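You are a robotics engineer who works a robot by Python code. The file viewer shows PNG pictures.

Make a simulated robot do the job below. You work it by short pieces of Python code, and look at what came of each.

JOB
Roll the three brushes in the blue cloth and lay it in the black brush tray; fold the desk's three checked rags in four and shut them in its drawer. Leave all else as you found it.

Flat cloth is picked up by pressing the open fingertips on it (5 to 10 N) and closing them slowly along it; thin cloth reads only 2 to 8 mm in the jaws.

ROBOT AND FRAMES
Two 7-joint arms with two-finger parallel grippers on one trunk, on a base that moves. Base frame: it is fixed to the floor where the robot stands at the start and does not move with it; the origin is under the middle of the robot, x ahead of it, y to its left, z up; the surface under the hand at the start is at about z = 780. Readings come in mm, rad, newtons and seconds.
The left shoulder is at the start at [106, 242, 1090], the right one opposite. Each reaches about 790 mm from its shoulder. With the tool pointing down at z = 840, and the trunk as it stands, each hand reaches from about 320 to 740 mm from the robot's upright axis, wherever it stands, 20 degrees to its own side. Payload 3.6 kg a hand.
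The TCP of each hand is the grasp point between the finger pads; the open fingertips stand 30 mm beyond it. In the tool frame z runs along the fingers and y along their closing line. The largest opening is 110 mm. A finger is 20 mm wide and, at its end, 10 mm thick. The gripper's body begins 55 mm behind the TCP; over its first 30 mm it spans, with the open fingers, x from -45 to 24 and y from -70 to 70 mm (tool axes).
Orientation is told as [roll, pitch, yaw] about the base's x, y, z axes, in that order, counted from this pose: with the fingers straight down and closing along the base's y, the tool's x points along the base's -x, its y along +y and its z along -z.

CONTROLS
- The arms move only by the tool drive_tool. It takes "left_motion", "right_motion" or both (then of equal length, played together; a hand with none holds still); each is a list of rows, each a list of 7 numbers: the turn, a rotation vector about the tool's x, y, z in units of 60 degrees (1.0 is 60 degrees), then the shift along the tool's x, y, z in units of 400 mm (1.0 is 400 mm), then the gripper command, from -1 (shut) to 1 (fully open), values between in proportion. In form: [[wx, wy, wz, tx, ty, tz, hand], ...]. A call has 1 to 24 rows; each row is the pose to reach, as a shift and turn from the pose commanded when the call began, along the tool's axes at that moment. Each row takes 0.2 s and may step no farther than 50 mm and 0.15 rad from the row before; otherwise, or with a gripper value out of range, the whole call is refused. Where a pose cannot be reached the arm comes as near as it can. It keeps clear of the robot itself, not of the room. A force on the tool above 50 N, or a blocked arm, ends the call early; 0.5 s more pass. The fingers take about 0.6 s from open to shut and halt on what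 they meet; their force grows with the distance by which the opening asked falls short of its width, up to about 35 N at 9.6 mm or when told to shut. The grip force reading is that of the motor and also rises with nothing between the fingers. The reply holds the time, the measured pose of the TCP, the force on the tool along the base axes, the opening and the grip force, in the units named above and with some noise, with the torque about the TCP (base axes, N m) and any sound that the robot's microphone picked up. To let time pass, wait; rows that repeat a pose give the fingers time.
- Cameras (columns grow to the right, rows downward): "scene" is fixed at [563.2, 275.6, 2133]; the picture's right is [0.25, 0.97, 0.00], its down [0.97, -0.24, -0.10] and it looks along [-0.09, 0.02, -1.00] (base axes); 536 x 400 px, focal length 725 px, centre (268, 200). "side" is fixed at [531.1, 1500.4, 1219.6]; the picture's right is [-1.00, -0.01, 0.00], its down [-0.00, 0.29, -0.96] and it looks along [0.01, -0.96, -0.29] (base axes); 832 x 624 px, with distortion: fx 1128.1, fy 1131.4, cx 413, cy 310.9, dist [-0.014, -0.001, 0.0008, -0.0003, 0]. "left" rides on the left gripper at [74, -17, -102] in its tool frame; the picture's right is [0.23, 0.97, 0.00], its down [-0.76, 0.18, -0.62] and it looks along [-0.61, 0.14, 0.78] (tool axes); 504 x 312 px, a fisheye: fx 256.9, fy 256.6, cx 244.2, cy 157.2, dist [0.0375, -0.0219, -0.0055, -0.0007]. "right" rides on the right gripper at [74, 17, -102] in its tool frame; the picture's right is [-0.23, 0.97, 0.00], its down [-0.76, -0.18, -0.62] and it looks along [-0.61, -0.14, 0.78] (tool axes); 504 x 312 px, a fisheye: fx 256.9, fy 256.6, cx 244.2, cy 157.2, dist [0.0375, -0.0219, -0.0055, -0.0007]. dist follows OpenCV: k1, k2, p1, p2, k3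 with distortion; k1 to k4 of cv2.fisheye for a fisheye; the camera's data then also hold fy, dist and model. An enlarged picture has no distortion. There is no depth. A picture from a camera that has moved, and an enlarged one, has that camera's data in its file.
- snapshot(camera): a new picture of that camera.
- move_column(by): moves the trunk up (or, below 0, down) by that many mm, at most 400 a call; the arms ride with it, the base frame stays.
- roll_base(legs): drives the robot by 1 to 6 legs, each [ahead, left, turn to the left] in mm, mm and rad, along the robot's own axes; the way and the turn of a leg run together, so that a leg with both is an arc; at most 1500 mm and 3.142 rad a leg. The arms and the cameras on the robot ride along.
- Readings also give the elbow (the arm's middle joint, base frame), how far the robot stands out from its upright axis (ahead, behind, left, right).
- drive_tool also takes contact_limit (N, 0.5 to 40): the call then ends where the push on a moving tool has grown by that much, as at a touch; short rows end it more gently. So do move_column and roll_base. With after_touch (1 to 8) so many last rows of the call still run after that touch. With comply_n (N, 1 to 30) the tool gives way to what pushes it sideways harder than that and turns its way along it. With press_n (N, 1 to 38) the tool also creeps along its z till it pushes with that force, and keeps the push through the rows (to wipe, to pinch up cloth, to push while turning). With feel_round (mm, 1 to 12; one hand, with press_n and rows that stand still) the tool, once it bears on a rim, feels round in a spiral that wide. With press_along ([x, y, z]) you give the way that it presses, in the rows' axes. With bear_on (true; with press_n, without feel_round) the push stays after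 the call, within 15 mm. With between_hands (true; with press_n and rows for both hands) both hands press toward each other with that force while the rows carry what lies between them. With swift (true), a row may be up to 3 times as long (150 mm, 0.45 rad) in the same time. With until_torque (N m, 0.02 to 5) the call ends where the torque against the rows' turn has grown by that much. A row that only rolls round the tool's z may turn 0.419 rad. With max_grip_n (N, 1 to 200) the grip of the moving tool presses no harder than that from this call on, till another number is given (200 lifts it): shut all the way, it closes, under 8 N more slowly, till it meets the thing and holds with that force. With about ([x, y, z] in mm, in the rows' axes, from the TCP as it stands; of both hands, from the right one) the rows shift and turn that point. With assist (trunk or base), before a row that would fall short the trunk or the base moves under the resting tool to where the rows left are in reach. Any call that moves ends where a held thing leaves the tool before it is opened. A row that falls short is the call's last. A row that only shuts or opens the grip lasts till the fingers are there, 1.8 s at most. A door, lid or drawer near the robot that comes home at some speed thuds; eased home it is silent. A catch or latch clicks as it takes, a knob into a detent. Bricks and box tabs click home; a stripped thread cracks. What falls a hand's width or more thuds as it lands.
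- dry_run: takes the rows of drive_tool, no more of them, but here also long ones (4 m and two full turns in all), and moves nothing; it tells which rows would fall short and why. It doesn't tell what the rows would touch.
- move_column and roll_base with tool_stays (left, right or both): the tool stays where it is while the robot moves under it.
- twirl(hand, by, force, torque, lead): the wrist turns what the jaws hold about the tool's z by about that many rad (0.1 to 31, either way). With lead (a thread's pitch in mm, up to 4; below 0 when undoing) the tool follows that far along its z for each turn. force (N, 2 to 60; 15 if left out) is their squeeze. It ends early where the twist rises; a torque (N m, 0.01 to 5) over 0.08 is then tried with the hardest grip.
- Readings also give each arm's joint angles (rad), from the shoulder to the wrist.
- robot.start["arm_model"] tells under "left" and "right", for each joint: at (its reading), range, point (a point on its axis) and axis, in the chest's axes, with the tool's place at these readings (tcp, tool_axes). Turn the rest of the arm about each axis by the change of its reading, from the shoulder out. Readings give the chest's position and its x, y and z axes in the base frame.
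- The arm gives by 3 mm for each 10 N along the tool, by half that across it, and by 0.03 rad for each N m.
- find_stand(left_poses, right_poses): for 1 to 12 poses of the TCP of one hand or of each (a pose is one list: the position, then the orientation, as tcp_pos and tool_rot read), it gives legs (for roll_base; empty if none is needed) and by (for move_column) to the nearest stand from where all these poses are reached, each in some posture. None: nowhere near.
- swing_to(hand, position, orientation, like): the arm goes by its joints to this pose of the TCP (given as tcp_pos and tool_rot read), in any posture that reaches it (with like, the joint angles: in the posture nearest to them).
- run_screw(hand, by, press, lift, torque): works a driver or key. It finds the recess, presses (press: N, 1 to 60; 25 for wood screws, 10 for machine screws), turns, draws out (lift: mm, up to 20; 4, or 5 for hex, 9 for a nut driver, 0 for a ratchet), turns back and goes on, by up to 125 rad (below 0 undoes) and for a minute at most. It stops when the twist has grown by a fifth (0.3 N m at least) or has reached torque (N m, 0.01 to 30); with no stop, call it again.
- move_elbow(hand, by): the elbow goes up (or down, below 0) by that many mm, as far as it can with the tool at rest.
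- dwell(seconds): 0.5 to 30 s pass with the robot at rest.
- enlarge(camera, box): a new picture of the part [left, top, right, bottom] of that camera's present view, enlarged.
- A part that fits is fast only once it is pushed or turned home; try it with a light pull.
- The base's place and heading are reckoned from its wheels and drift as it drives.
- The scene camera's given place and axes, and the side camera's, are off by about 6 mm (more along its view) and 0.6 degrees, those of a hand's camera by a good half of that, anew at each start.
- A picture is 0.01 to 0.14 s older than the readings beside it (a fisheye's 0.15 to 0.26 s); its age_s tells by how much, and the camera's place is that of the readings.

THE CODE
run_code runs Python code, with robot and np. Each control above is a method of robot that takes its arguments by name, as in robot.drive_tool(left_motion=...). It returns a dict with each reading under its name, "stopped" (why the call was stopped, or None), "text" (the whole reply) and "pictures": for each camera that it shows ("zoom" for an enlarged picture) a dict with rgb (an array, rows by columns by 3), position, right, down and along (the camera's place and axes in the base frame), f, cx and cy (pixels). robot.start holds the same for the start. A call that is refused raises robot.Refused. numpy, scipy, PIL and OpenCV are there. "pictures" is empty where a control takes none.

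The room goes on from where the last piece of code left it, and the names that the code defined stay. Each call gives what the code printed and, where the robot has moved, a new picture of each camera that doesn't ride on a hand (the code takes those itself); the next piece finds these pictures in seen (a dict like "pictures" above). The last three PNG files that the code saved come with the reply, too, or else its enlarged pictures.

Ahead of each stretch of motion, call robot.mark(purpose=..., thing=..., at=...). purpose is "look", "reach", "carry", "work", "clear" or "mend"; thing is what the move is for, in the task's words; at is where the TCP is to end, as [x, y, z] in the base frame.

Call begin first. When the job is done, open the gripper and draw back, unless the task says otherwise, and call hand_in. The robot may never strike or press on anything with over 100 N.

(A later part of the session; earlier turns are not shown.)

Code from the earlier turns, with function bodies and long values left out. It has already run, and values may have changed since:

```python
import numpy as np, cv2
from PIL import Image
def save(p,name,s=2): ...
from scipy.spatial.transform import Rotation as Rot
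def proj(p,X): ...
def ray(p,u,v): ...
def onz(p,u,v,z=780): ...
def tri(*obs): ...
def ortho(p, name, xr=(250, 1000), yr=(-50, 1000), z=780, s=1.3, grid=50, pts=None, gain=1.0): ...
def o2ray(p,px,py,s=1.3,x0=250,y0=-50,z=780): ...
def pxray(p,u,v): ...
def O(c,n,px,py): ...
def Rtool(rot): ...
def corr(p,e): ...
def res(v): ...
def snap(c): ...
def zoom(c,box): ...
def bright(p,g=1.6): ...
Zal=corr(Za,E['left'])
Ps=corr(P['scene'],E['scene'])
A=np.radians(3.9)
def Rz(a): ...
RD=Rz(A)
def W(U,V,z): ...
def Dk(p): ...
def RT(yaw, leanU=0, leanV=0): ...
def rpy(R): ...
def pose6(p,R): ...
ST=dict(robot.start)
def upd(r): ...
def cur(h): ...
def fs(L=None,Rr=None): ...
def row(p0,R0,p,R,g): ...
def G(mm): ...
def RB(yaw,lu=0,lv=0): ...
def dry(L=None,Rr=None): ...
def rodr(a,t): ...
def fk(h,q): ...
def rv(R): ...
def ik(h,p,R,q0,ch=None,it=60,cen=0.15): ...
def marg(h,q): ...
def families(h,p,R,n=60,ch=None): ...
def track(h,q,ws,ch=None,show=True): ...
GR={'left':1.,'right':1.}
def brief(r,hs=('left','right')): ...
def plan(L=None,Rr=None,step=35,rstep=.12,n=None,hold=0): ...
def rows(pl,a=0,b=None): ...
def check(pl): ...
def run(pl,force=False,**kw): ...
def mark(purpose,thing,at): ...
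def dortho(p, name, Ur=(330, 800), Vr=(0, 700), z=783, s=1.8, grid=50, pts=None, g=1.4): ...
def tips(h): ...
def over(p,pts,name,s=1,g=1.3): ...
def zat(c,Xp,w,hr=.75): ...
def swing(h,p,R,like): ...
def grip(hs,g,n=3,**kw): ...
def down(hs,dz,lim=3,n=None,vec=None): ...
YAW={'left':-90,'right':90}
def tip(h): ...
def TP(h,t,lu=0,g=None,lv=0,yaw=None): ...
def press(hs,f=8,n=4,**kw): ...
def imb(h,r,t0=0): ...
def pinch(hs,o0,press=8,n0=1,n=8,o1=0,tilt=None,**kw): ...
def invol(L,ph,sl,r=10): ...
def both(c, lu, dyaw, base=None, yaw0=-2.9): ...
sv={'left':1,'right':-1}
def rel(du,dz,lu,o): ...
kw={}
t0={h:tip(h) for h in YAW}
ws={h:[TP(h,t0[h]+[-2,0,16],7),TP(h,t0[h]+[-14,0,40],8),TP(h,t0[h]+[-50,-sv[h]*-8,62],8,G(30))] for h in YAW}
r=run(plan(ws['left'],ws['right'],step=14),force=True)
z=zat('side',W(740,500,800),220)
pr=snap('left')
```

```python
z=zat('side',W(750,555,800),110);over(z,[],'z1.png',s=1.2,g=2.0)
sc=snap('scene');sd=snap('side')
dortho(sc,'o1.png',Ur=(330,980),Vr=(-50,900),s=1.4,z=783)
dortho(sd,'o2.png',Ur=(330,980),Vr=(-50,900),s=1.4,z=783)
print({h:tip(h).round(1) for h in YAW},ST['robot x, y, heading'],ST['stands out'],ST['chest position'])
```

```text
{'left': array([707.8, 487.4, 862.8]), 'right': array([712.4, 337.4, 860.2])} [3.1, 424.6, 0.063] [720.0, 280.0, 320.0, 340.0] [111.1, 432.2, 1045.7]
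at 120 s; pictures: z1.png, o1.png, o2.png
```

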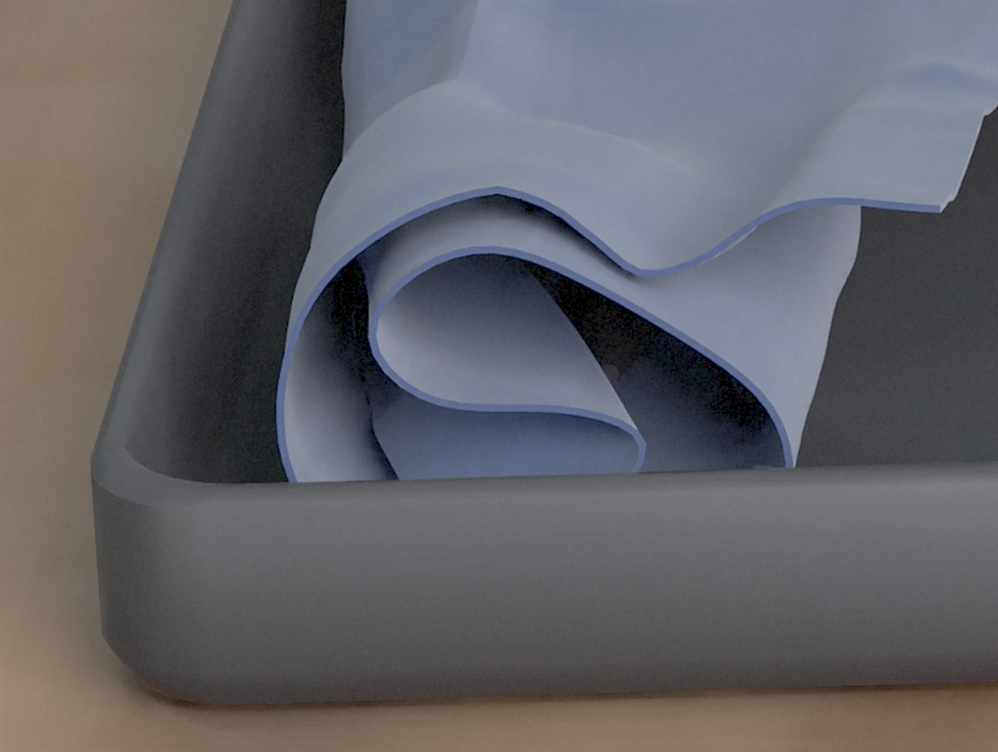

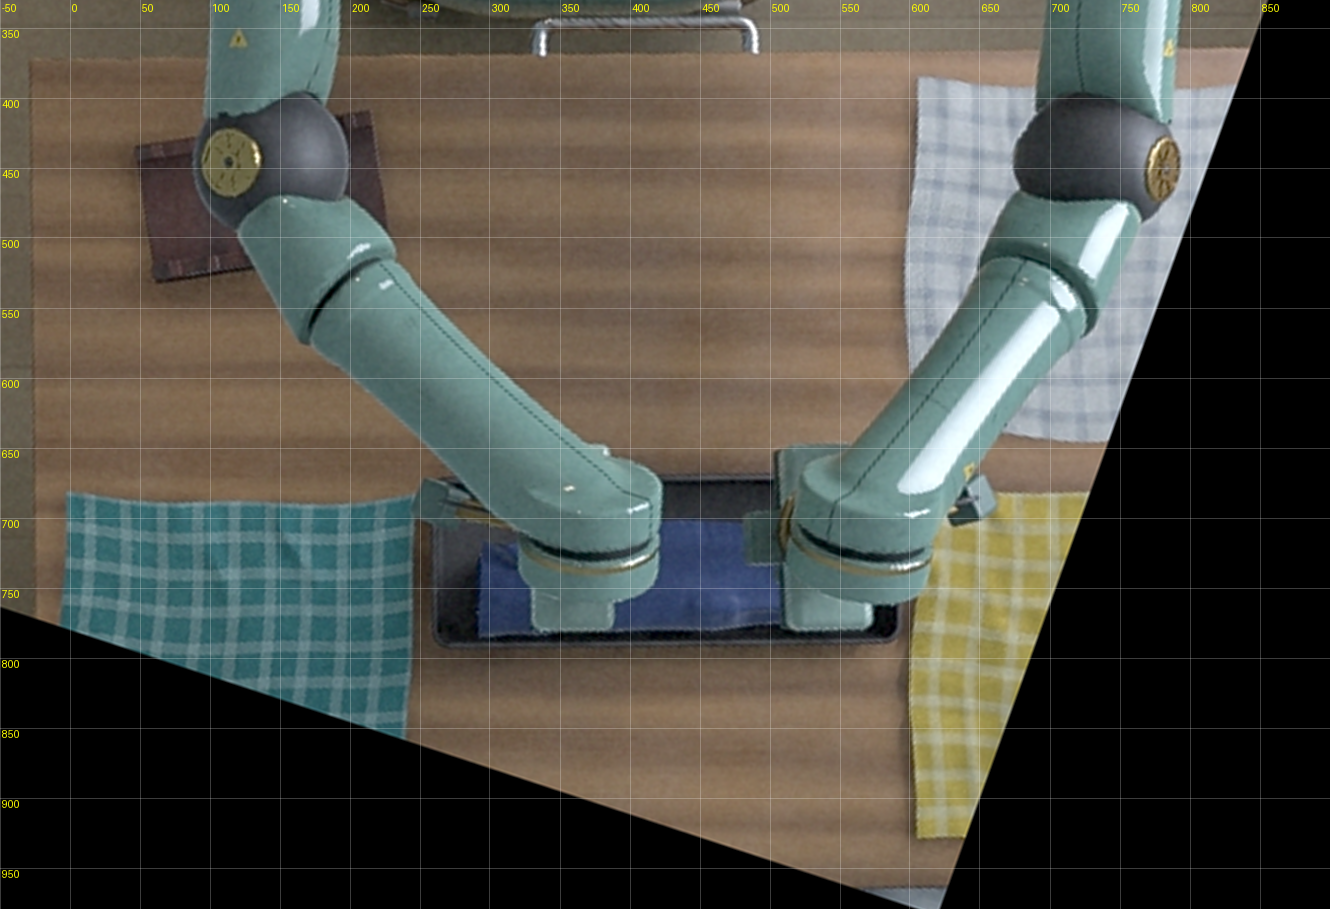

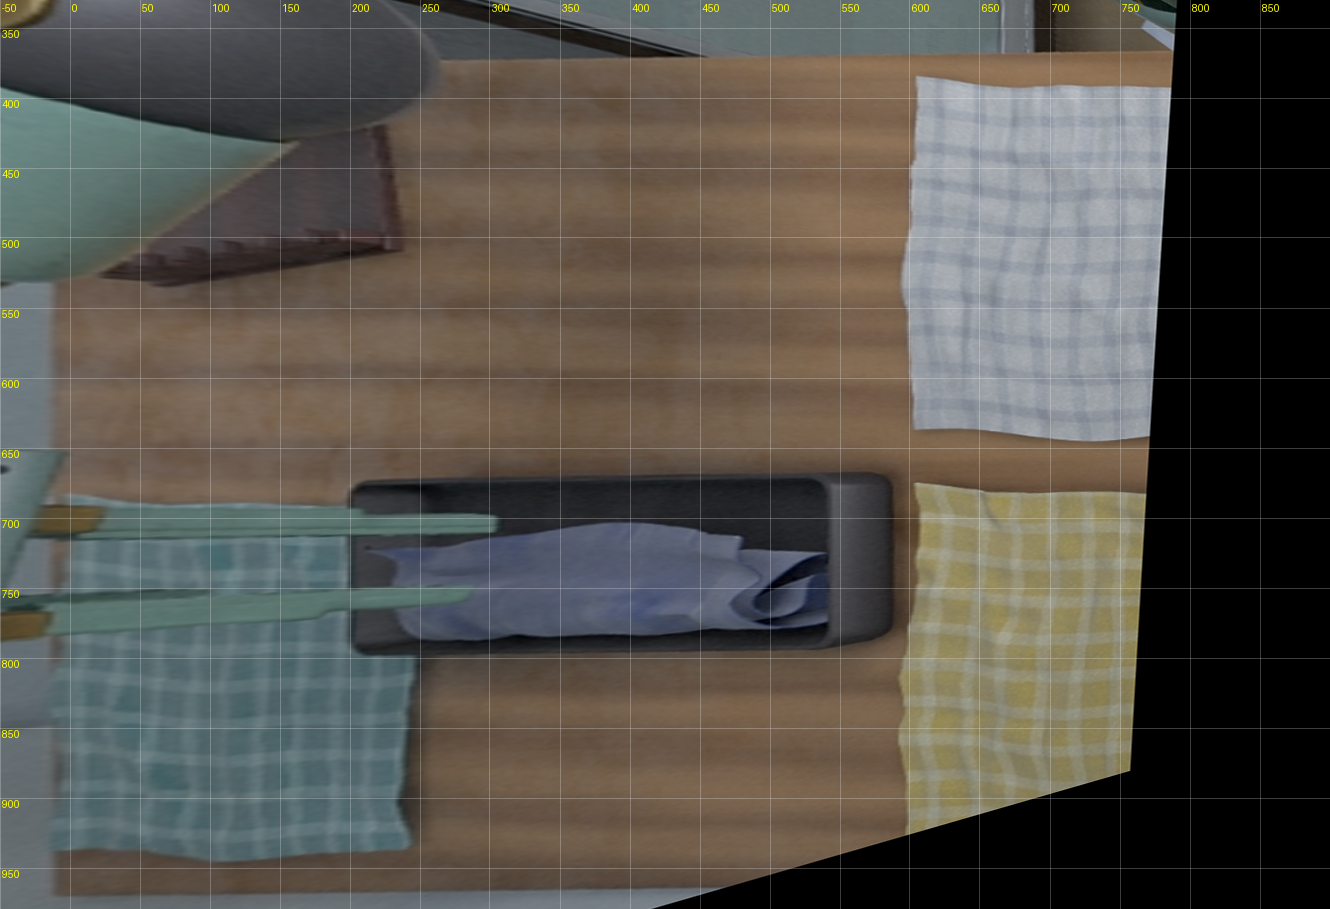

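```python
def chest(U0,V0,dz=0,hd=0):
    Rb=RD@Rz(np.radians(hd));pitch=np.radians(14.03-.0714*dz)
    return W(U0,V0,0)+Rb@np.array([87.8-.43*dz,0,1095+dz]),Rb@Rot.from_euler('y',pitch).as_matrix()
def pair(c,ang,d,lean=0,spl=0,g=None):
    # c: middle between the fingertips (desk coords); ang: turn of the pair (deg, + = right hand goes far); lean>0: fingers point along the pair's 'ahead'; spl: tops lean apart
    out={};Ra=Rz(np.radians(ang))
    for h,s in(('left',1),('right',-1)):
        R=RD@Ra@Rot.from_euler('y',-np.radians(lean)).as_matrix()@Rot.from_euler('x',np.radians(-s*spl)).as_matrix()@Rz(np.radians(YAW[h]))@np.diag([-1.,1,-1])
        out[h]=(W(*(np.array(c,float)+Ra@np.array([0,s*d/2,0])))-30*R[:,2],R,g)
    return out
def sim(seq,ch):
    for h in YAW:
        q,e,_=ik(h,*seq[0][h][:2],ST[h+'_joint angles'],ch,it=80)
        print(h)
        for (q,e,el),s in zip(track(h,q,[s[h][:2] for s in seq],ch,show=False),seq): print('  ',Dk(s[h][0]).round(0),q.round(2),'err',round(e,1),'elbow',Dk(el).round(0))
teal=[pair([708,120,782],0,172),pair([715,120,900],0,172),pair([700,125,1020],0,172,15),pair([600,260,1025],-45,172,5),pair([522,369,1000],-90,172),pair([522,245,880],-90,172),pair([522,345,790],-90,172,15)]
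print('TEAL');sim(teal,chest(55,185,-50))
white=[pair([515,725,782],90,178),pair([515,700,915],90,178),pair([522,515,905],90,178),pair([522,385,790],90,178,20)]
print('WHITE');sim(white,chest(60,650,-50))
yel=[pair([702,728,782],0,172),pair([700,725,1020],0,172,15),pair([600,600,1025],45,172,5),pair([522,521,1000],90,172),pair([522,645,880],90,172),pair([522,545,790],90,172,15)]
print('YELLOW');sim(yel,chest(60,650,-50))
# drawer front from the first close picture
for nm,(u,v) in dict(postR=(259,449),postL=(703,522),bottomR=(245,418),bottomL=(735,507),topR=(240,462),topL=(700,548)).items():
    d=RD.T@ray(Zal,u/2,v/2);c=Dk(Zal['position']);print(nm,[(c+d*(U-c[0])/d[0]).round(0) for U in(369,374)])
zs=zat('scene',W(250,420,300),260);over(zs,[],'z1.png',2,1.7)
```

```text
TEAL
left
   [708. 206. 812.] [ 1.7  -0.   -1.32  0.85  1.94 -2.01 -0.09] err 0.0 elbow [491. 397. 992.]
   [715. 206. 930.] [ 1.93 -0.05 -1.31  0.72  2.21 -2.23 -0.01] err 0.0 elbow [ 492.  382. 1064.]
   [ 692.  211. 1049.] [ 2.19  0.11 -1.42  1.09  2.29 -2.16  0.16] err 0.0 elbow [ 479.  431. 1141.]
   [ 659.  323. 1055.] [ 2.26  0.43 -1.52  1.28  2.64 -2.23 -0.66] err 0.0 elbow [ 456.  531. 1152.]
   [ 608.  369. 1030.] [ 2.33  0.62 -1.65  1.57  2.71 -2.19 -1.4 ] err 0.0 elbow [ 426.  585. 1156.]
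   [608. 245. 910.] [ 2.02  0.35 -1.58  1.57  2.36 -1.97 -1.27] err 0.0 elbow [ 483.  505. 1083.]
   [608. 353. 819.] [ 1.62  0.76 -1.34  1.76  2.08 -1.73 -1.65] err 0.0 elbow [421. 622. 984.]
right
   [708.  34. 812.] [ 1.71  0.37 -1.39  1.16  2.03 -1.97 -0.16] err 0.0 elbow [ 480. -144.  995.]
   [715.  34. 930.] [ 1.97  0.34 -1.46  1.07  2.33 -2.17 -0.08] err 0.0 elbow [ 485. -134. 1071.]
   [ 692.   39. 1049.] [ 2.22  0.44 -1.48  1.33  2.34 -2.11  0.05] err 0.0 elbow [ 459. -165. 1141.]
   [ 537.  201. 1055.] [ 2.41  0.11 -1.57  1.48  2.77 -2.14  1.34] err 0.0 elbow [ 452.  -64. 1199.]
   [ 436.  369. 1030.] [ 2.38 -0.37 -1.45  1.21  2.73 -2.06  2.32] err 0.0 elbow [ 426.   83. 1178.]
   [436. 245. 910.] [ 2.24  0.03 -1.67  1.89  2.38 -1.65  2.31] err 0.0 elbow [ 477.  -38. 1146.]
   [436. 353. 819.] [ 1.9  -0.38 -1.72  1.24  2.39 -2.08  2.42] err 53.8 elbow [ 461.   86. 1042.]
WHITE
left
   [426. 725. 812.] [ 2.02  0.44 -1.85  2.32  1.99 -1.58  2.34] err 0.0 elbow [ 480. 1000. 1073.]
   [426. 700. 945.] [ 2.38  0.39 -1.68  2.22  2.49 -1.64  2.25] err 0.0 elbow [ 452.  985. 1180.]
   [433. 515. 935.] [ 2.25 -0.2  -1.6   1.61  2.48 -1.75  2.32] err 0.0 elbow [ 467.  801. 1149.]
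   [433. 375. 818.] [ 1.77 -0.38 -1.64  0.75  2.42 -2.38  2.49] err 270.2 elbow [ 465.  749. 1007.]
right
   [604. 725. 812.] [ 1.74 -0.06 -1.5   1.23  2.05 -1.95 -1.22] err 0.0 elbow [494. 457. 999.]
   [604. 700. 945.] [ 2.05  0.01 -1.5   1.27  2.43 -2.09 -1.15] err 0.0 elbow [ 495.  435. 1095.]
   [611. 515. 935.] [ 2.09  0.56 -1.59  1.68  2.43 -2.02 -1.34] err 0.0 elbow [ 462.  268. 1098.]
   [611. 375. 818.] [ 1.51  1.02 -1.21  1.72  2.19 -1.71 -1.97] err 0.0 elbow [366. 157. 982.]
YELLOW
left
   [702. 814. 812.] [ 1.72  0.44 -1.42  1.25  2.05 -1.96 -0.14] err 0.0 elbow [479. 999. 997.]
   [ 692.  811. 1049.] [ 2.23  0.49 -1.49  1.37  2.35 -2.11  0.04] err 0.0 elbow [ 458. 1014. 1141.]
   [ 537.  659. 1055.] [ 2.43  0.2  -1.58  1.58  2.77 -2.12  1.33] err 0.0 elbow [ 453.  924. 1204.]
   [ 436.  521. 1030.] [ 2.42 -0.17 -1.49  1.49  2.74 -1.95  2.33] err 0.0 elbow [ 446.  809. 1197.]
   [436. 645. 910.] [ 2.27  0.2  -1.71  2.08  2.37 -1.61  2.29] err 0.0 elbow [ 477.  926. 1156.]
   [436. 537. 819.] [ 2.04 -0.32 -1.81  1.52  2.4  -1.87  2.39] err 0.0 elbow [ 472.  765. 1078.]
right
   [702. 642. 812.] [ 1.7  -0.01 -1.35  0.89  1.96 -2.   -0.03] err 0.0 elbow [496. 439. 992.]
   [ 692.  639. 1049.] [ 2.19  0.07 -1.42  1.07  2.29 -2.16  0.18] err 0.0 elbow [ 484.  415. 1141.]
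   [ 659.  537. 1055.] [ 2.26  0.38 -1.51  1.28  2.64 -2.22 -0.62] err 0.0 elbow [ 466.  319. 1153.]
   [ 608.  521. 1030.] [ 2.31  0.49 -1.61  1.54  2.71 -2.17 -1.31] err 0.0 elbow [ 450.  286. 1160.]
   [608. 645. 910.] [ 2.01  0.19 -1.55  1.46  2.35 -1.99 -1.21] err 0.0 elbow [ 497.  378. 1080.]
   [608. 537. 819.] [ 1.63  0.63 -1.36  1.75  2.04 -1.72 -1.53] err 0.0 elbow [450. 247. 981.]
postR [array([369., 345., 727.]), array([374., 339., 704.])]
postL [array([369., 500., 717.]), array([374., 504., 693.])]
bottomR [array([369., 329., 682.]), array([374., 323., 656.])]
bottomL [array([369., 516., 682.]), array([374., 520., 656.])]
topR [array([369., 344., 750.]), array([374., 338., 728.])]
topL [array([369., 496., 756.]), array([374., 499., 734.])]
at 120 s; pictures: z1.png
```

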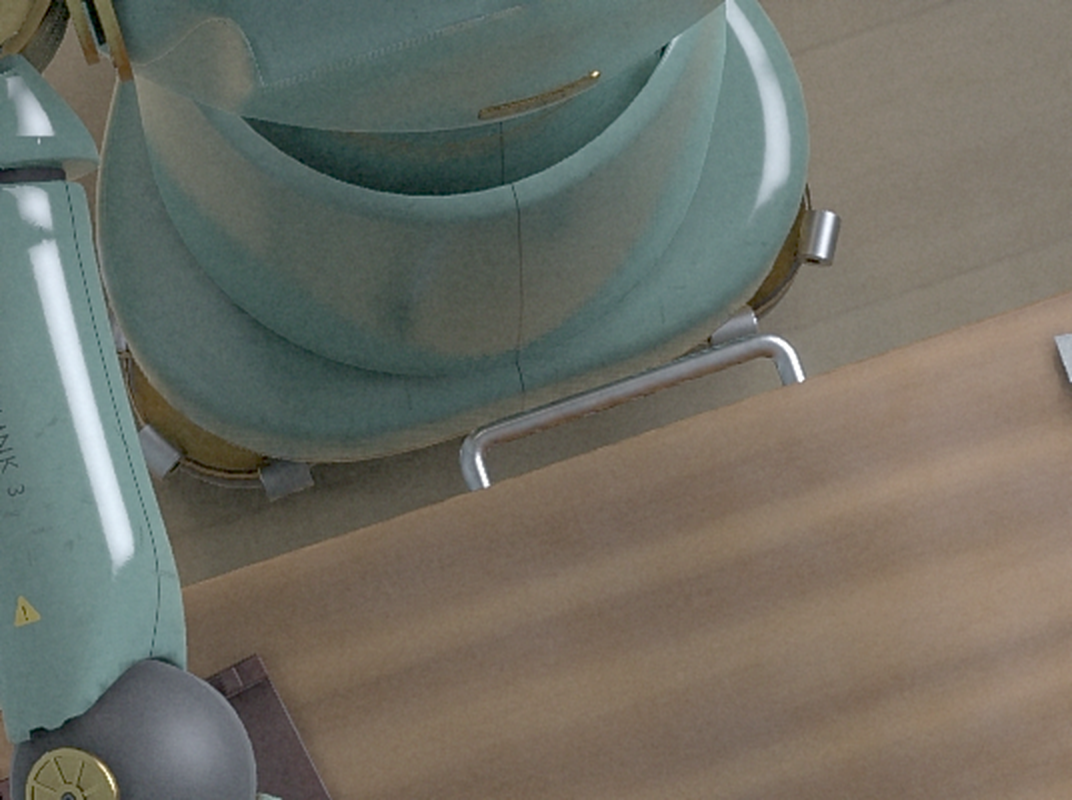

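```python
b=ST['robot x, y, heading']
for z in(30,60,100,150,200,250):
    a0=onz(Ps,197/2.5,413/2.5,z);a1=Rz(-b[2])@(onz(zs,287/2,495/2,z)-np.array([b[0],b[1],0]));f=Rz(-b[2])@(onz(zs,400/2,447/2,z)-np.array([b[0],b[1],0]))
    print(z,a0.round(0),a1.round(0),'rim',f.round(0))
print('caster',[Dk(onz(Zal,385/2,196/2,z)).round(0) for z in(10,25,50)])
def stand(): b=ST['robot x, y, heading'];return np.r_[Dk([b[0],b[1],0])[:2],np.degrees(b[2]-A)]
def drive(U0,V0,hd=0,**kw):
    b=ST['robot x, y, heading'];th=A+np.radians(hd)-b[2]
    if abs(th)<.012: th=0.
    al=Rz(-b[2]-th/2)[:2,:2]@(W(U0,V0,0)[:2]-np.array(b[:2]))
    r=upd(robot.roll_base(legs=[[float(al[0]),float(al[1]),float(th)]],**kw));brief(r);print('stand',stand().round(1));return r
print(stand())
ortho_t=zat('scene',W(760,120,783),230);dortho(ortho_t,'o1.png',Ur=(650,900),Vr=(-40,280),s=3,z=783,grid=25,g=1.6)
```

```text
30 [ 176. -189.   30.] [ 179. -166.   30.] rim [171. -79.  30.]
60 [ 182. -182.   60.] [ 184. -166.   60.] rim [176. -81.  60.]
100 [ 190. -173.  100.] [ 191. -167.  100.] rim [184. -83. 100.]
150 [ 199. -162.  150.] [ 200. -167.  150.] rim [193. -85. 150.]
200 [ 208. -151.  200.] [ 209. -167.  200.] rim [202. -88. 200.]
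250 [ 218. -140.  250.] [ 218. -168.  250.] rim [211. -90. 250.]
caster [array([316., 282.,  10.]), array([316., 284.,  25.]), array([315., 288.,  50.])]
[ 31.972 423.406  -0.29 ]
at 120 s; pictures: o1.png
```

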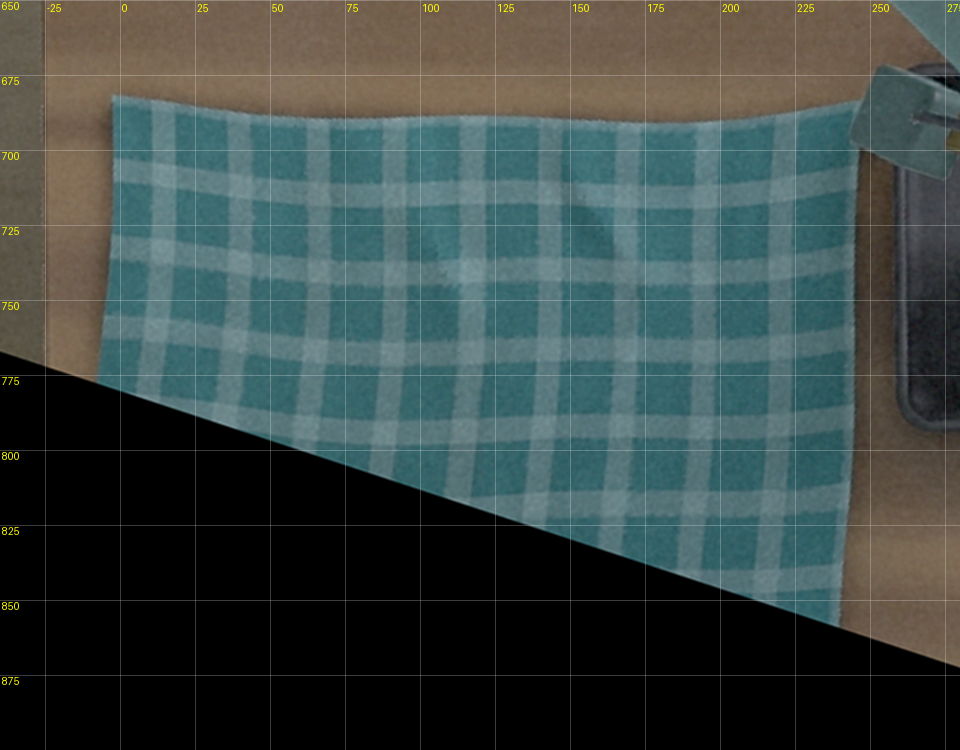

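```python
sim([pair([815,118,800],0,176),pair([815,118,782],0,176),pair([790,118,945],0,176,5)],chest(95,118,-110))
sim([pair([735,305,945],0,176,5),pair([620,280,945],-45,176),pair([522,241,915],-90,176),pair([522,369,790],-90,176,-15)],chest(40,305,-110))
mark('reach','teal rag',W(815,118,812))
r=drive(95,118)
if not r['stopped']:
    r=upd(robot.move_column(by=-58));brief(r);print(ST['chest position'],Dk(ST['left_elbow']),Dk(ST['right_elbow']))
    for h in YAW: dortho(snap(h),'o_%s.png'%h,Ur=(650,980),Vr=(-40,290),s=2.5,z=783,grid=25,g=1.6)
```

```text
left
   [815. 206. 830.] [ 1.92  0.02 -1.2   0.63  2.01 -2.18 -0.23] err 0.0 elbow [561. 337. 977.]
   [815. 206. 812.] [ 1.88  0.02 -1.21  0.64  1.98 -2.14 -0.25] err 0.0 elbow [561. 339. 967.]
   [787. 206. 975.] [ 2.22  0.1  -1.38  0.8   2.42 -2.34  0.01] err 0.0 elbow [ 549.  364. 1066.]
right
   [815.  30. 830.] [ 1.92  0.01 -1.2   0.62  2.01 -2.18 -0.23] err 0.0 elbow [ 560. -101.  977.]
   [815.  30. 812.] [ 1.88  0.02 -1.21  0.64  1.98 -2.14 -0.25] err 0.0 elbow [ 560. -103.  967.]
   [787.  30. 975.] [ 2.22  0.1  -1.38  0.79  2.42 -2.34  0.01] err 0.0 elbow [ 549. -128. 1066.]
left
   [732. 393. 975.] [ 2.22  0.11 -1.39  0.8   2.43 -2.34  0.  ] err 0.0 elbow [ 493.  551. 1067.]
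   [682. 342. 975.] [ 2.27  0.07 -1.47  0.93  2.64 -2.35 -0.57] err 0.0 elbow [ 490.  541. 1079.]
   [610. 241. 945.] [ 2.24 -0.07 -1.45  1.11  2.58 -2.23 -1.12] err 0.0 elbow [ 489.  495. 1068.]
   [610. 361. 819.] [ 2.14  0.19 -1.74  1.5   2.41 -2.11 -1.14] err 0.0 elbow [ 500.  578. 1031.]
right
   [732. 217. 975.] [ 2.22  0.1  -1.38  0.79  2.43 -2.34  0.  ] err 0.0 elbow [ 493.   59. 1067.]
   [558. 218. 975.] [ 2.44  0.45 -1.6   1.71  2.75 -2.09  1.21] err 0.0 elbow [ 452.  -47. 1116.]
   [434. 241. 945.] [ 2.53  0.46 -1.58  2.15  2.72 -1.82  2.24] err 0.0 elbow [ 438.  -49. 1139.]
   [434. 361. 819.] [ 2.15  0.19 -1.65  2.11  2.03 -1.4   2.32] err 0.0 elbow [ 499.   32. 1038.]
t=122.6 stopped=None
  left UVz=[766.3 174.8 891.7] rot=[  8.1   0.  -86.1] F=[0.1, -0.5, -0.1] open=28.4 gf=0.0 q=[ 1.61  0.05 -0.85  1.06  1.77 -2.43  0.1 ]
  right UVz=[770.7  25.6 889.4] rot=[-8.2  0.  93.6] F=[0.0, 0.2, -0.5] open=29.9 gf=0.1 q=[ 1.7   0.15 -1.06  1.06  1.86 -2.24  0.  ]
stand [ 94.  113.7  -0.5]
t=123.9 stopped=None
  left UVz=[764.9 175.8 835.4] rot=[  8.1   0.2 -86.3] F=[0.4, 0.0, 0.1] open=28.4 gf=0.0 q=[ 1.84  0.21 -1.21  1.24  2.   -2.21  0.16]
  right UVz=[769.2  26.1 833.2] rot=[-8.4  0.1 93.6] F=[-0.4, 0.0, -0.1] open=29.9 gf=0.0 q=[ 1.85  0.26 -1.25  1.25  2.   -2.15  0.1 ]
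[221.2, 128.2, 987.3] [558.788 390.999 951.9  ] [ 553.569 -183.977  957.1  ]
at 124 s; pictures: scene, side, o_left.png, o_right.png
```

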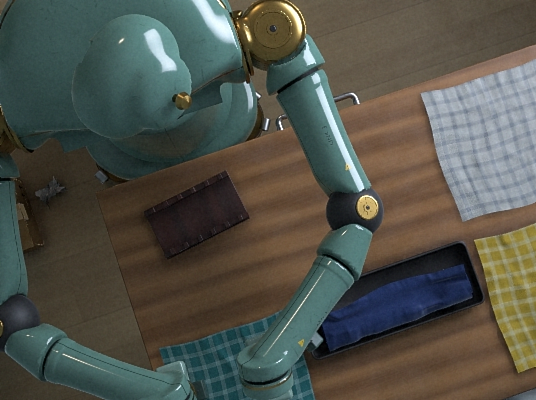

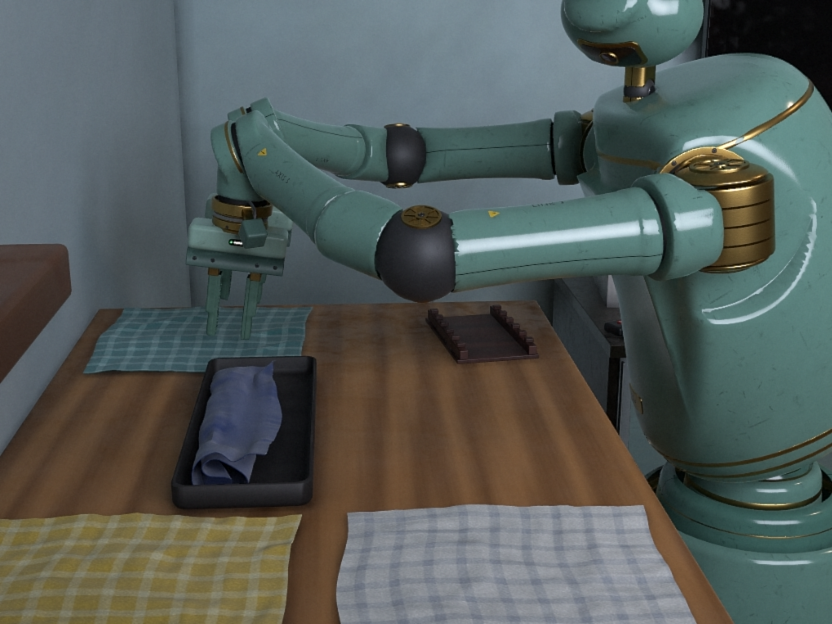

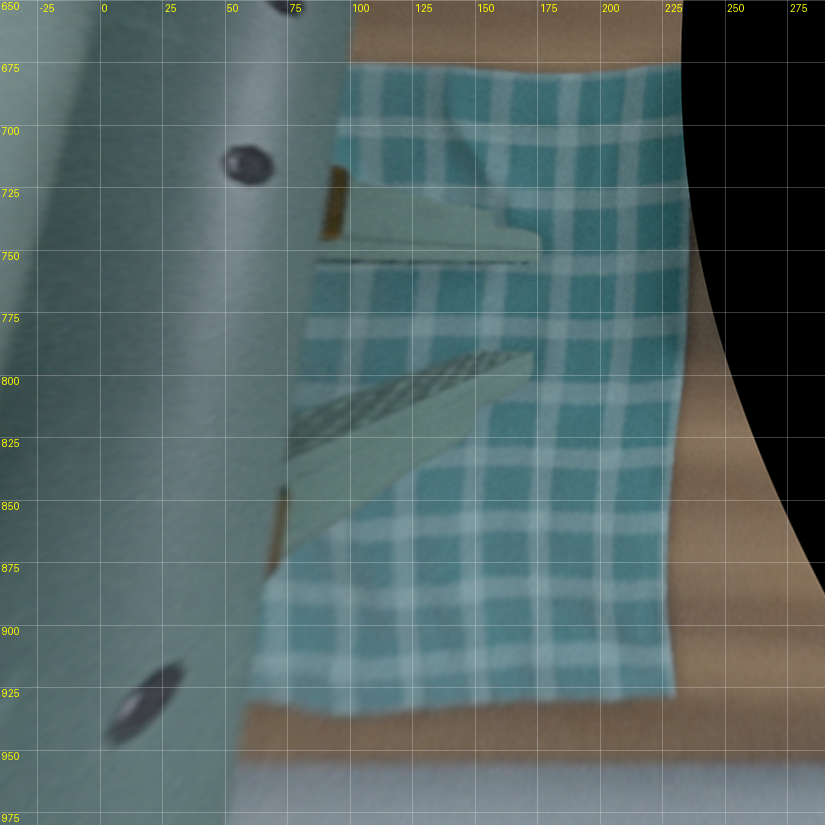

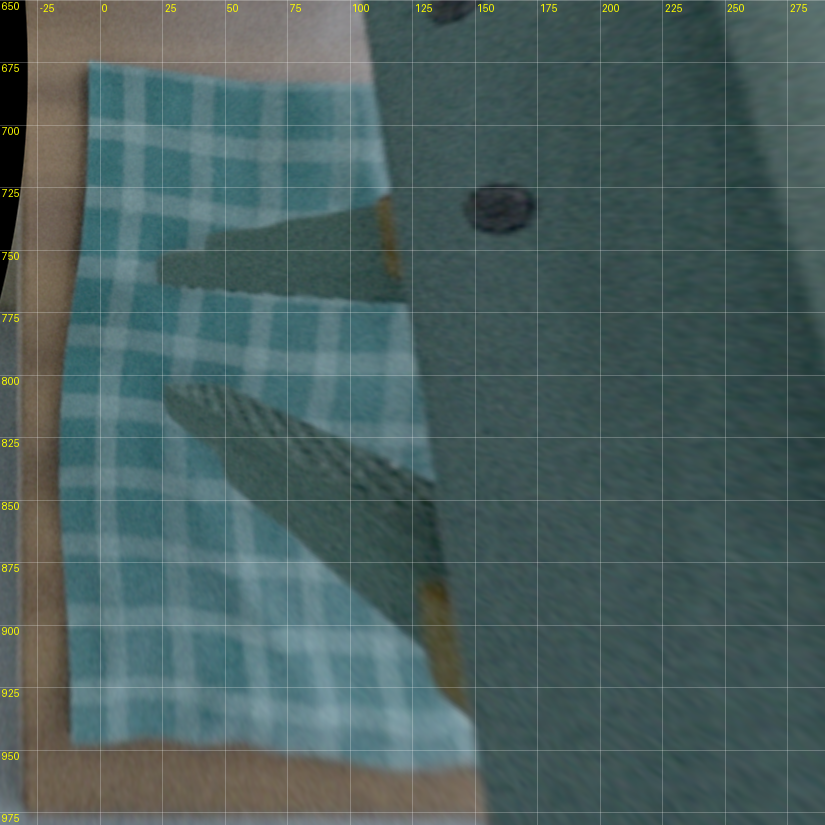

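```python
HC={'left':(-4.,-.7),'right':(-4.2,-2.2)}
def hsnap(h):
    p=dict(robot.snapshot(camera=h)['pictures'][h]);p['cx']+=HC[h][0];p['cy']+=HC[h][1];return p
def hview(name,half=(150,60),s=2.8,z=None,hs=('left','right'),swap=False,g=1.6):
    ims=[]
    for h in hs:
        t=tip(h);p=hsnap(h);a,b=(half[1],half[0]) if swap else half
        pts=[Dk(x) for x in tips(h)]+[t]
        ims.append(dortho(p,None,Ur=(t[0]-a,t[0]+a),Vr=(t[1]-b,t[1]+b),s=s,z=z or 782,grid=25,pts=pts,g=g))
    if swap:
        I=Image.new('RGB',(max(i.width for i in ims),sum(i.height+6 for i in ims)));y=0
        for i in ims: I.paste(i,(0,y));y+=i.height+6
    else:
        I=Image.new('RGB',(sum(i.width+6 for i in ims),max(i.height for i in ims)));x=0
        for i in ims[::-1]: I.paste(i,(x,0));x+=i.width+6
    I.save(name)
r=run(plan([TP('left',[795,195,803],3,G(30)),TP('left',[806.5,200,789],0,G(30))],[TP('right',[793,21,801],3,G(30)),TP('right',[804,19,787.5],0,G(30))],step=14))
print({h:tip(h).round(1) for h in YAW})
hview('o1.png',half=(150,75),s=3.2)
z=zat('side',W(812,200,790),300);over(z,tips('left'),'z1.png')
```

```text
t=125.6 stopped=None
  left UVz=[807.5 199.3 817.5] rot=[ -0.1  -0.1 -86.2] F=[-0.1, -0.2, 0.0] open=28.4 gf=0.0 q=[ 1.86  0.06 -1.15  0.75  1.98 -2.22 -0.15]
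  right UVz=[805.1  19.3 815.9] rot=[ 0.4 -0.2 93.9] F=[0.1, 0.5, -0.1] open=29.9 gf=0.1 q=[ 1.87  0.08 -1.2   0.76  2.02 -2.19 -0.17]
  left joints allow a turn about the tool's z of: [2.793, -3.316]
  right joints allow a turn about the tool's z of: [3.316, -2.793]
{'left': array([807.5, 199.3, 787.5]), 'right': array([804.9,  19.4, 785.9])}
at 126 s; pictures: scene, side, o1.png, z1.png
```

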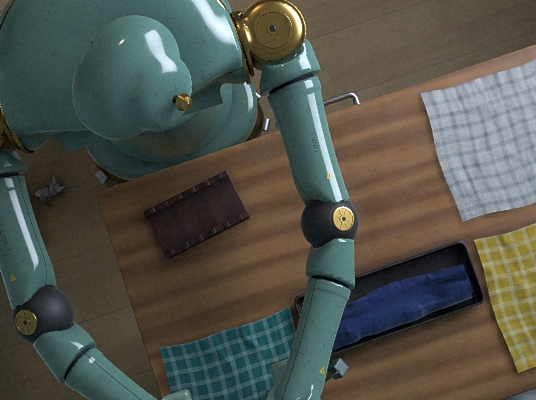

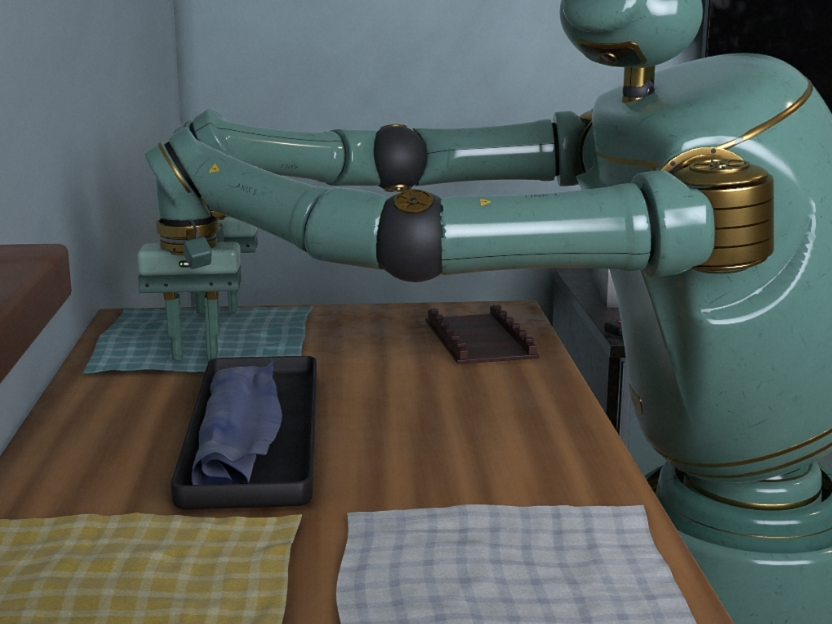

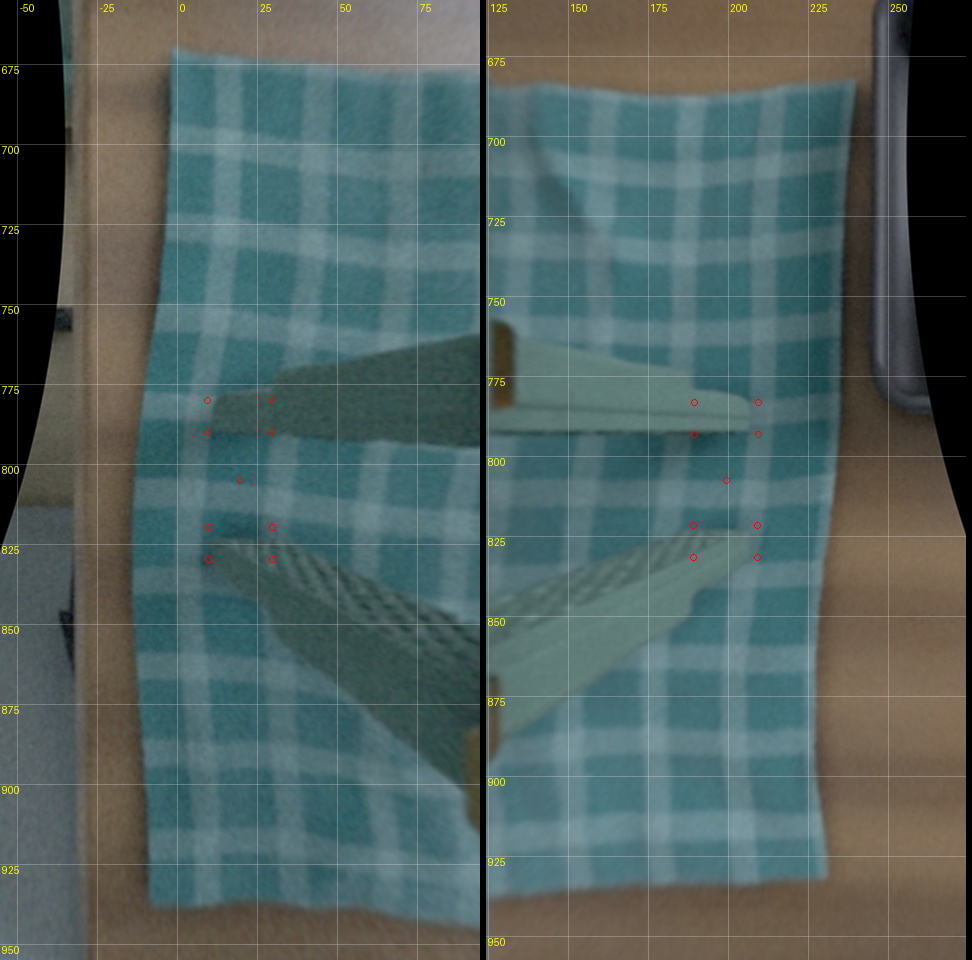

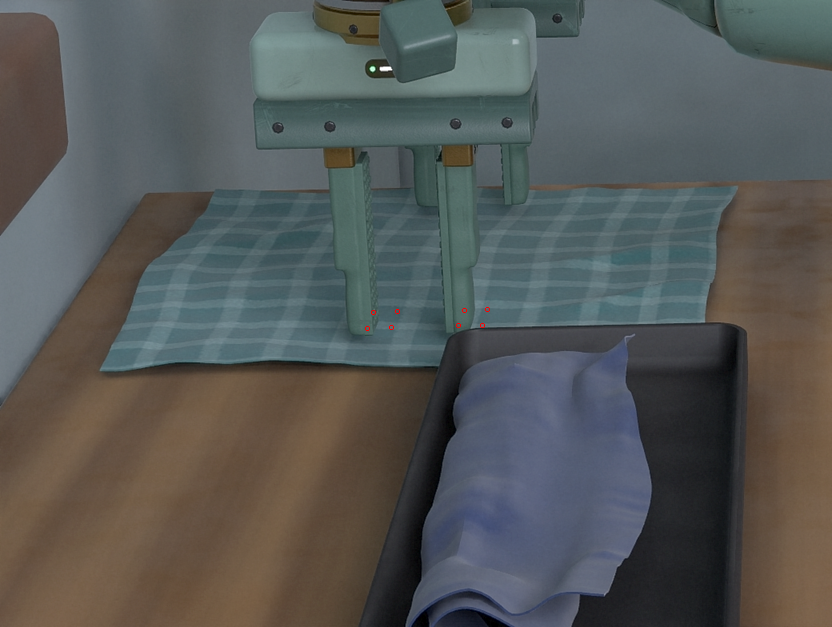

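```python
def press_pinch(o0,shift=None,f=8,hs=('left','right'),n=5,**kw):
    tq={h:(cur(h)[1].T@np.array(ST[h+'_torque']))[0]+.03*(cur(h)[1].T@np.array(ST[h+'_wrist_force']))[1] for h in hs};a={}
    for h in hs:
        p0,R0=cur(h);d=W(*(shift or {}).get(h,(0,0,0)));a[h+'_motion']=[row(p0,R0,p0+d,R0,GR[h])]*n
    r=upd(robot.drive_tool(**a,press_n=f,max_grip_n=200));brief(r,hs)
    if min(r[h+'_wrist_force'][2] for h in hs)<f*.55:
        r=upd(robot.drive_tool(**{h+'_motion':[[0,0,0,0,0,0,GR[h]]]*2 for h in hs},press_n=f));brief(r,hs)
    tl={h:float(np.clip(.04*imb(h,r,tq[h]),-.012,.012)) for h in hs};print('tilt',tl)
    return pinch(list(hs),o0,press=f,tilt=tl,**kw)
mark('work','teal rag',W(807,110,812))
r=press_pinch(30,shift={'left':(2,0,-2),'right':(0,0,-2)})
hview('o1.png',half=(150,75),s=3.2)
z=zat('side',W(812,200,790),300);over(z,[],'z1.png')
```

```text
t=126.7 stopped=None
  left UVz=[808.9 199.7 811.6] rot=[  0.1  -0.1 -86.1] F=[0.4, 0.6, 8.5] open=28.4 gf=0.0 q=[ 1.85  0.06 -1.15  0.73  1.96 -2.19 -0.18]
  right UVz=[804.5  19.1 811. ] rot=[ 0.2 -0.1 93.9] F=[0.5, -0.4, 8.9] open=29.9 gf=0.0 q=[ 1.86  0.08 -1.2   0.76  2.01 -2.17 -0.18]
  left_mean force: [0.7, 0.15, 6.35]
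  right_mean force: [1.1, 0.29, 6.72]
  left joints allow a turn about the tool's z of: [2.793, -3.316]
  right joints allow a turn about the tool's z of: [3.316, -2.793]
tilt {'left': 0.0018513422849808683, 'right': -0.0023132141447941112}
t=139.7 stopped=None
  left UVz=[808.2 199.3 811.7] rot=[  0.2  -0.4 -86. ] F=[-0.1, -0.1, 9.1] open=1.8 gf=34.6 q=[ 1.84  0.06 -1.14  0.75  1.96 -2.2  -0.17]
  right UVz=[804.1  19.4 811.1] rot=[ 0.1  0.1 94.1] F=[-0.1, -0.8, 7.4] open=1.8 gf=34.7 q=[ 1.86  0.08 -1.21  0.77  2.   -2.18 -0.18]
  left_mean force: [-0.14, 0.05, 7.95]
  right_mean force: [0.12, 0.34, 7.86]
  left joints allow a turn about the tool's z of: [2.793, -3.316]
  right joints allow a turn about the tool's z of: [3.316, -2.793]
at 140 s; pictures: scene, side, o1.png, z1.png
```

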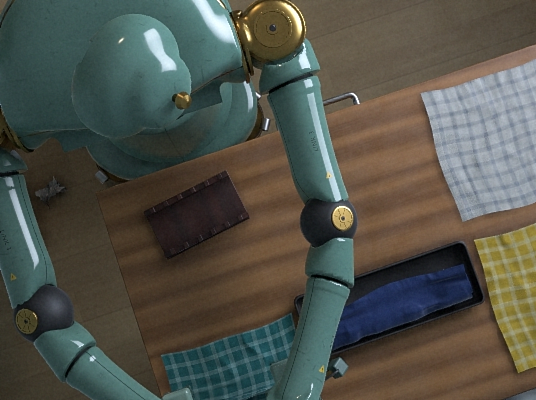

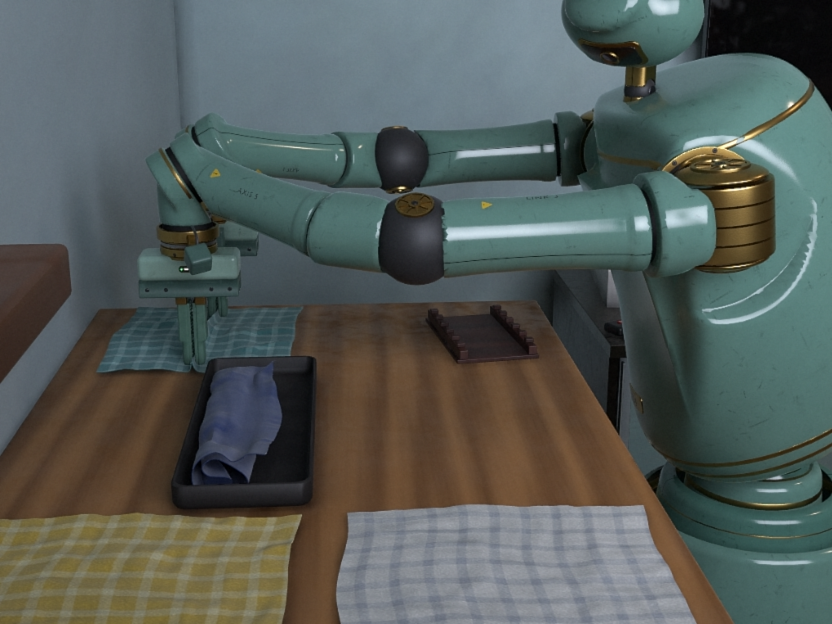

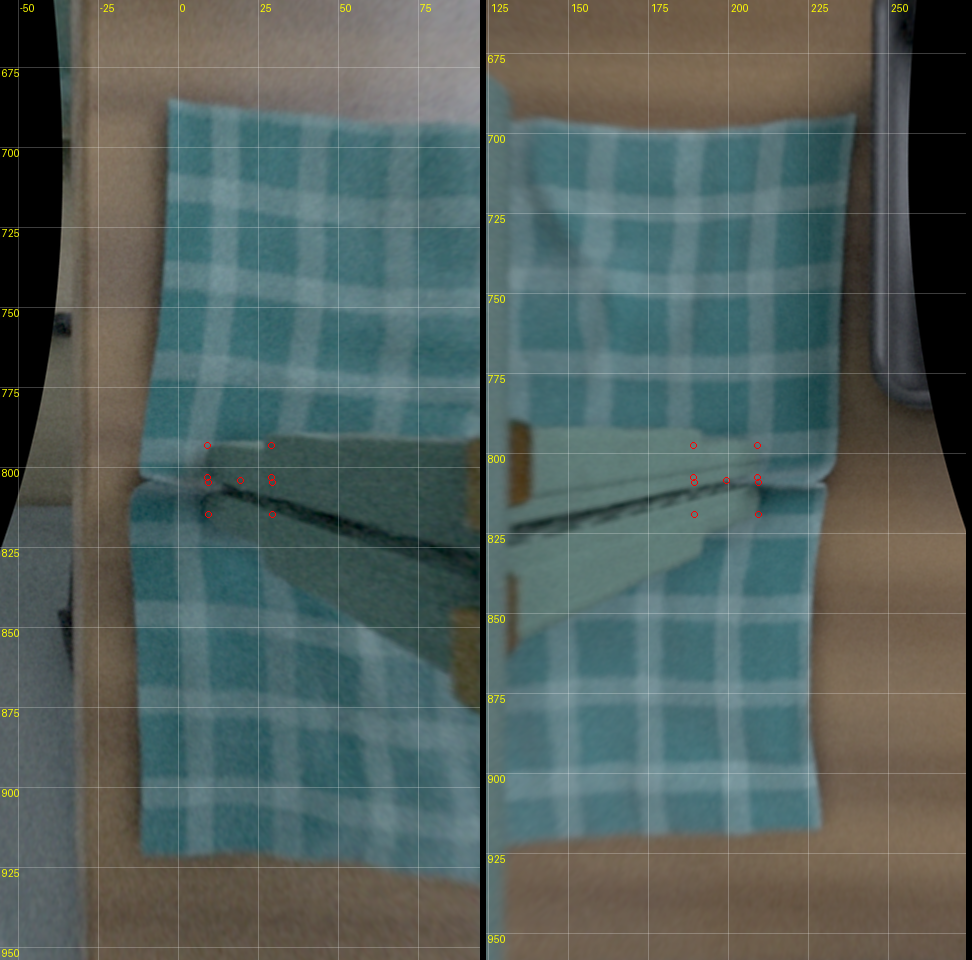

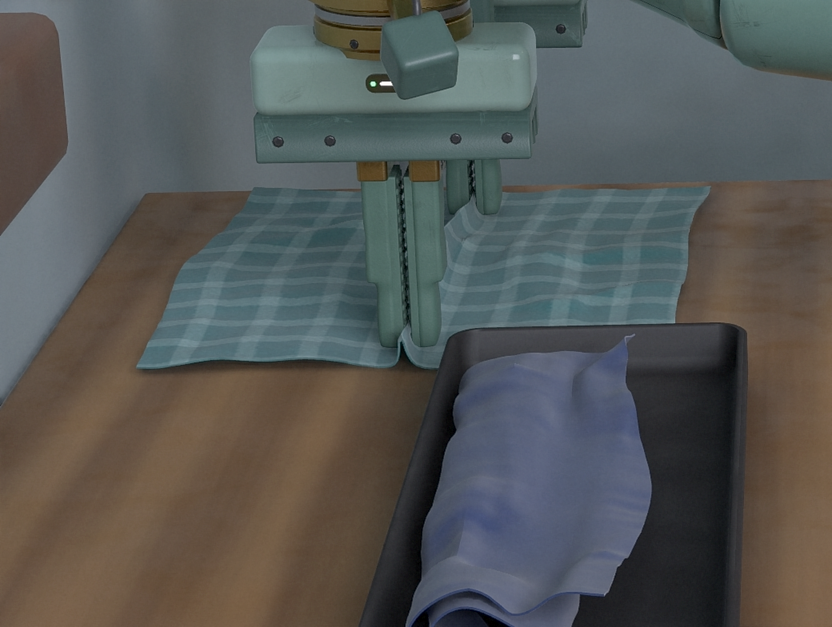

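```python
def frame():
    a,b=tip('left'),tip('right');return (a+b)/2,np.degrees(np.arctan2(-(a-b)[0],(a-b)[1])),np.linalg.norm((a-b)[:2])
def goseq(seq,step=30,rstep=.11,force=False,**kw):
    pl=plan([s['left'] for s in seq],[s['right'] for s in seq],step=step,rstep=rstep);print('rows',len(pl['left']));return run(pl,force=force,**kw)
c,ang,d=frame();print(c,ang,d)
mark('work','teal rag',W(790,110,978))
r=goseq([pair(c+[-2,0,40],ang,d-1),pair(c+[-8,0,110],ang,d-1),pair([785,c[1],950],ang,d-1.5)],step=22)
z=zat('side',W(790,120,880),330);over(z,[],'z1.png')
if r and not r['stopped']:
    mark('carry','teal rag',W(730,305,978))
    r=drive(40,310)
    z=zat('side',W(730,305,880),330);over(z,[],'z2.png')
    print(frame())
```

```text
[806.168 109.187 781.4  ] -1.369497588644487 179.83627275042727
rows 10
t=142.4 stopped=None
  left UVz=[789.4 198.  976.2] rot=[ -0.1   0.5 -87.4] F=[-0.1, -0.3, -0.1] open=1.8 gf=34.8 q=[ 2.17 -0.02 -1.14  0.56  2.4  -2.63  0.08]
  right UVz=[784.3  19.  975.5] rot=[ 0.2  0.  92.6] F=[0.0, 0.2, -0.6] open=1.8 gf=34.6 q=[ 2.19  0.03 -1.23  0.64  2.48 -2.58  0.12]
  left joints allow a turn about the tool's z of: [3.142, -3.142]
  right joints allow a turn about the tool's z of: [3.142, -3.316]
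t=144.5 stopped=None
  left UVz=[735.2 396.9 975.7] rot=[ -0.2   0.3 -87.3] F=[0.2, 0.0, 0.2] open=1.8 gf=34.5 q=[ 2.17 -0.02 -1.14  0.57  2.4  -2.63  0.08]
  right UVz=[730.2 218.  975.5] rot=[ 0.2  0.  92.6] F=[0.0, 0.4, -0.5] open=1.8 gf=35.0 q=[ 2.19  0.03 -1.23  0.64  2.48 -2.58  0.12]
stand [ 43.  312.7  -0.2]
(array([732.621, 307.554, 945.6  ]), np.float64(-1.5937192430611524), np.float64(179.09475987222322))
at 145 s; pictures: scene, side, z1.png, z2.png
```

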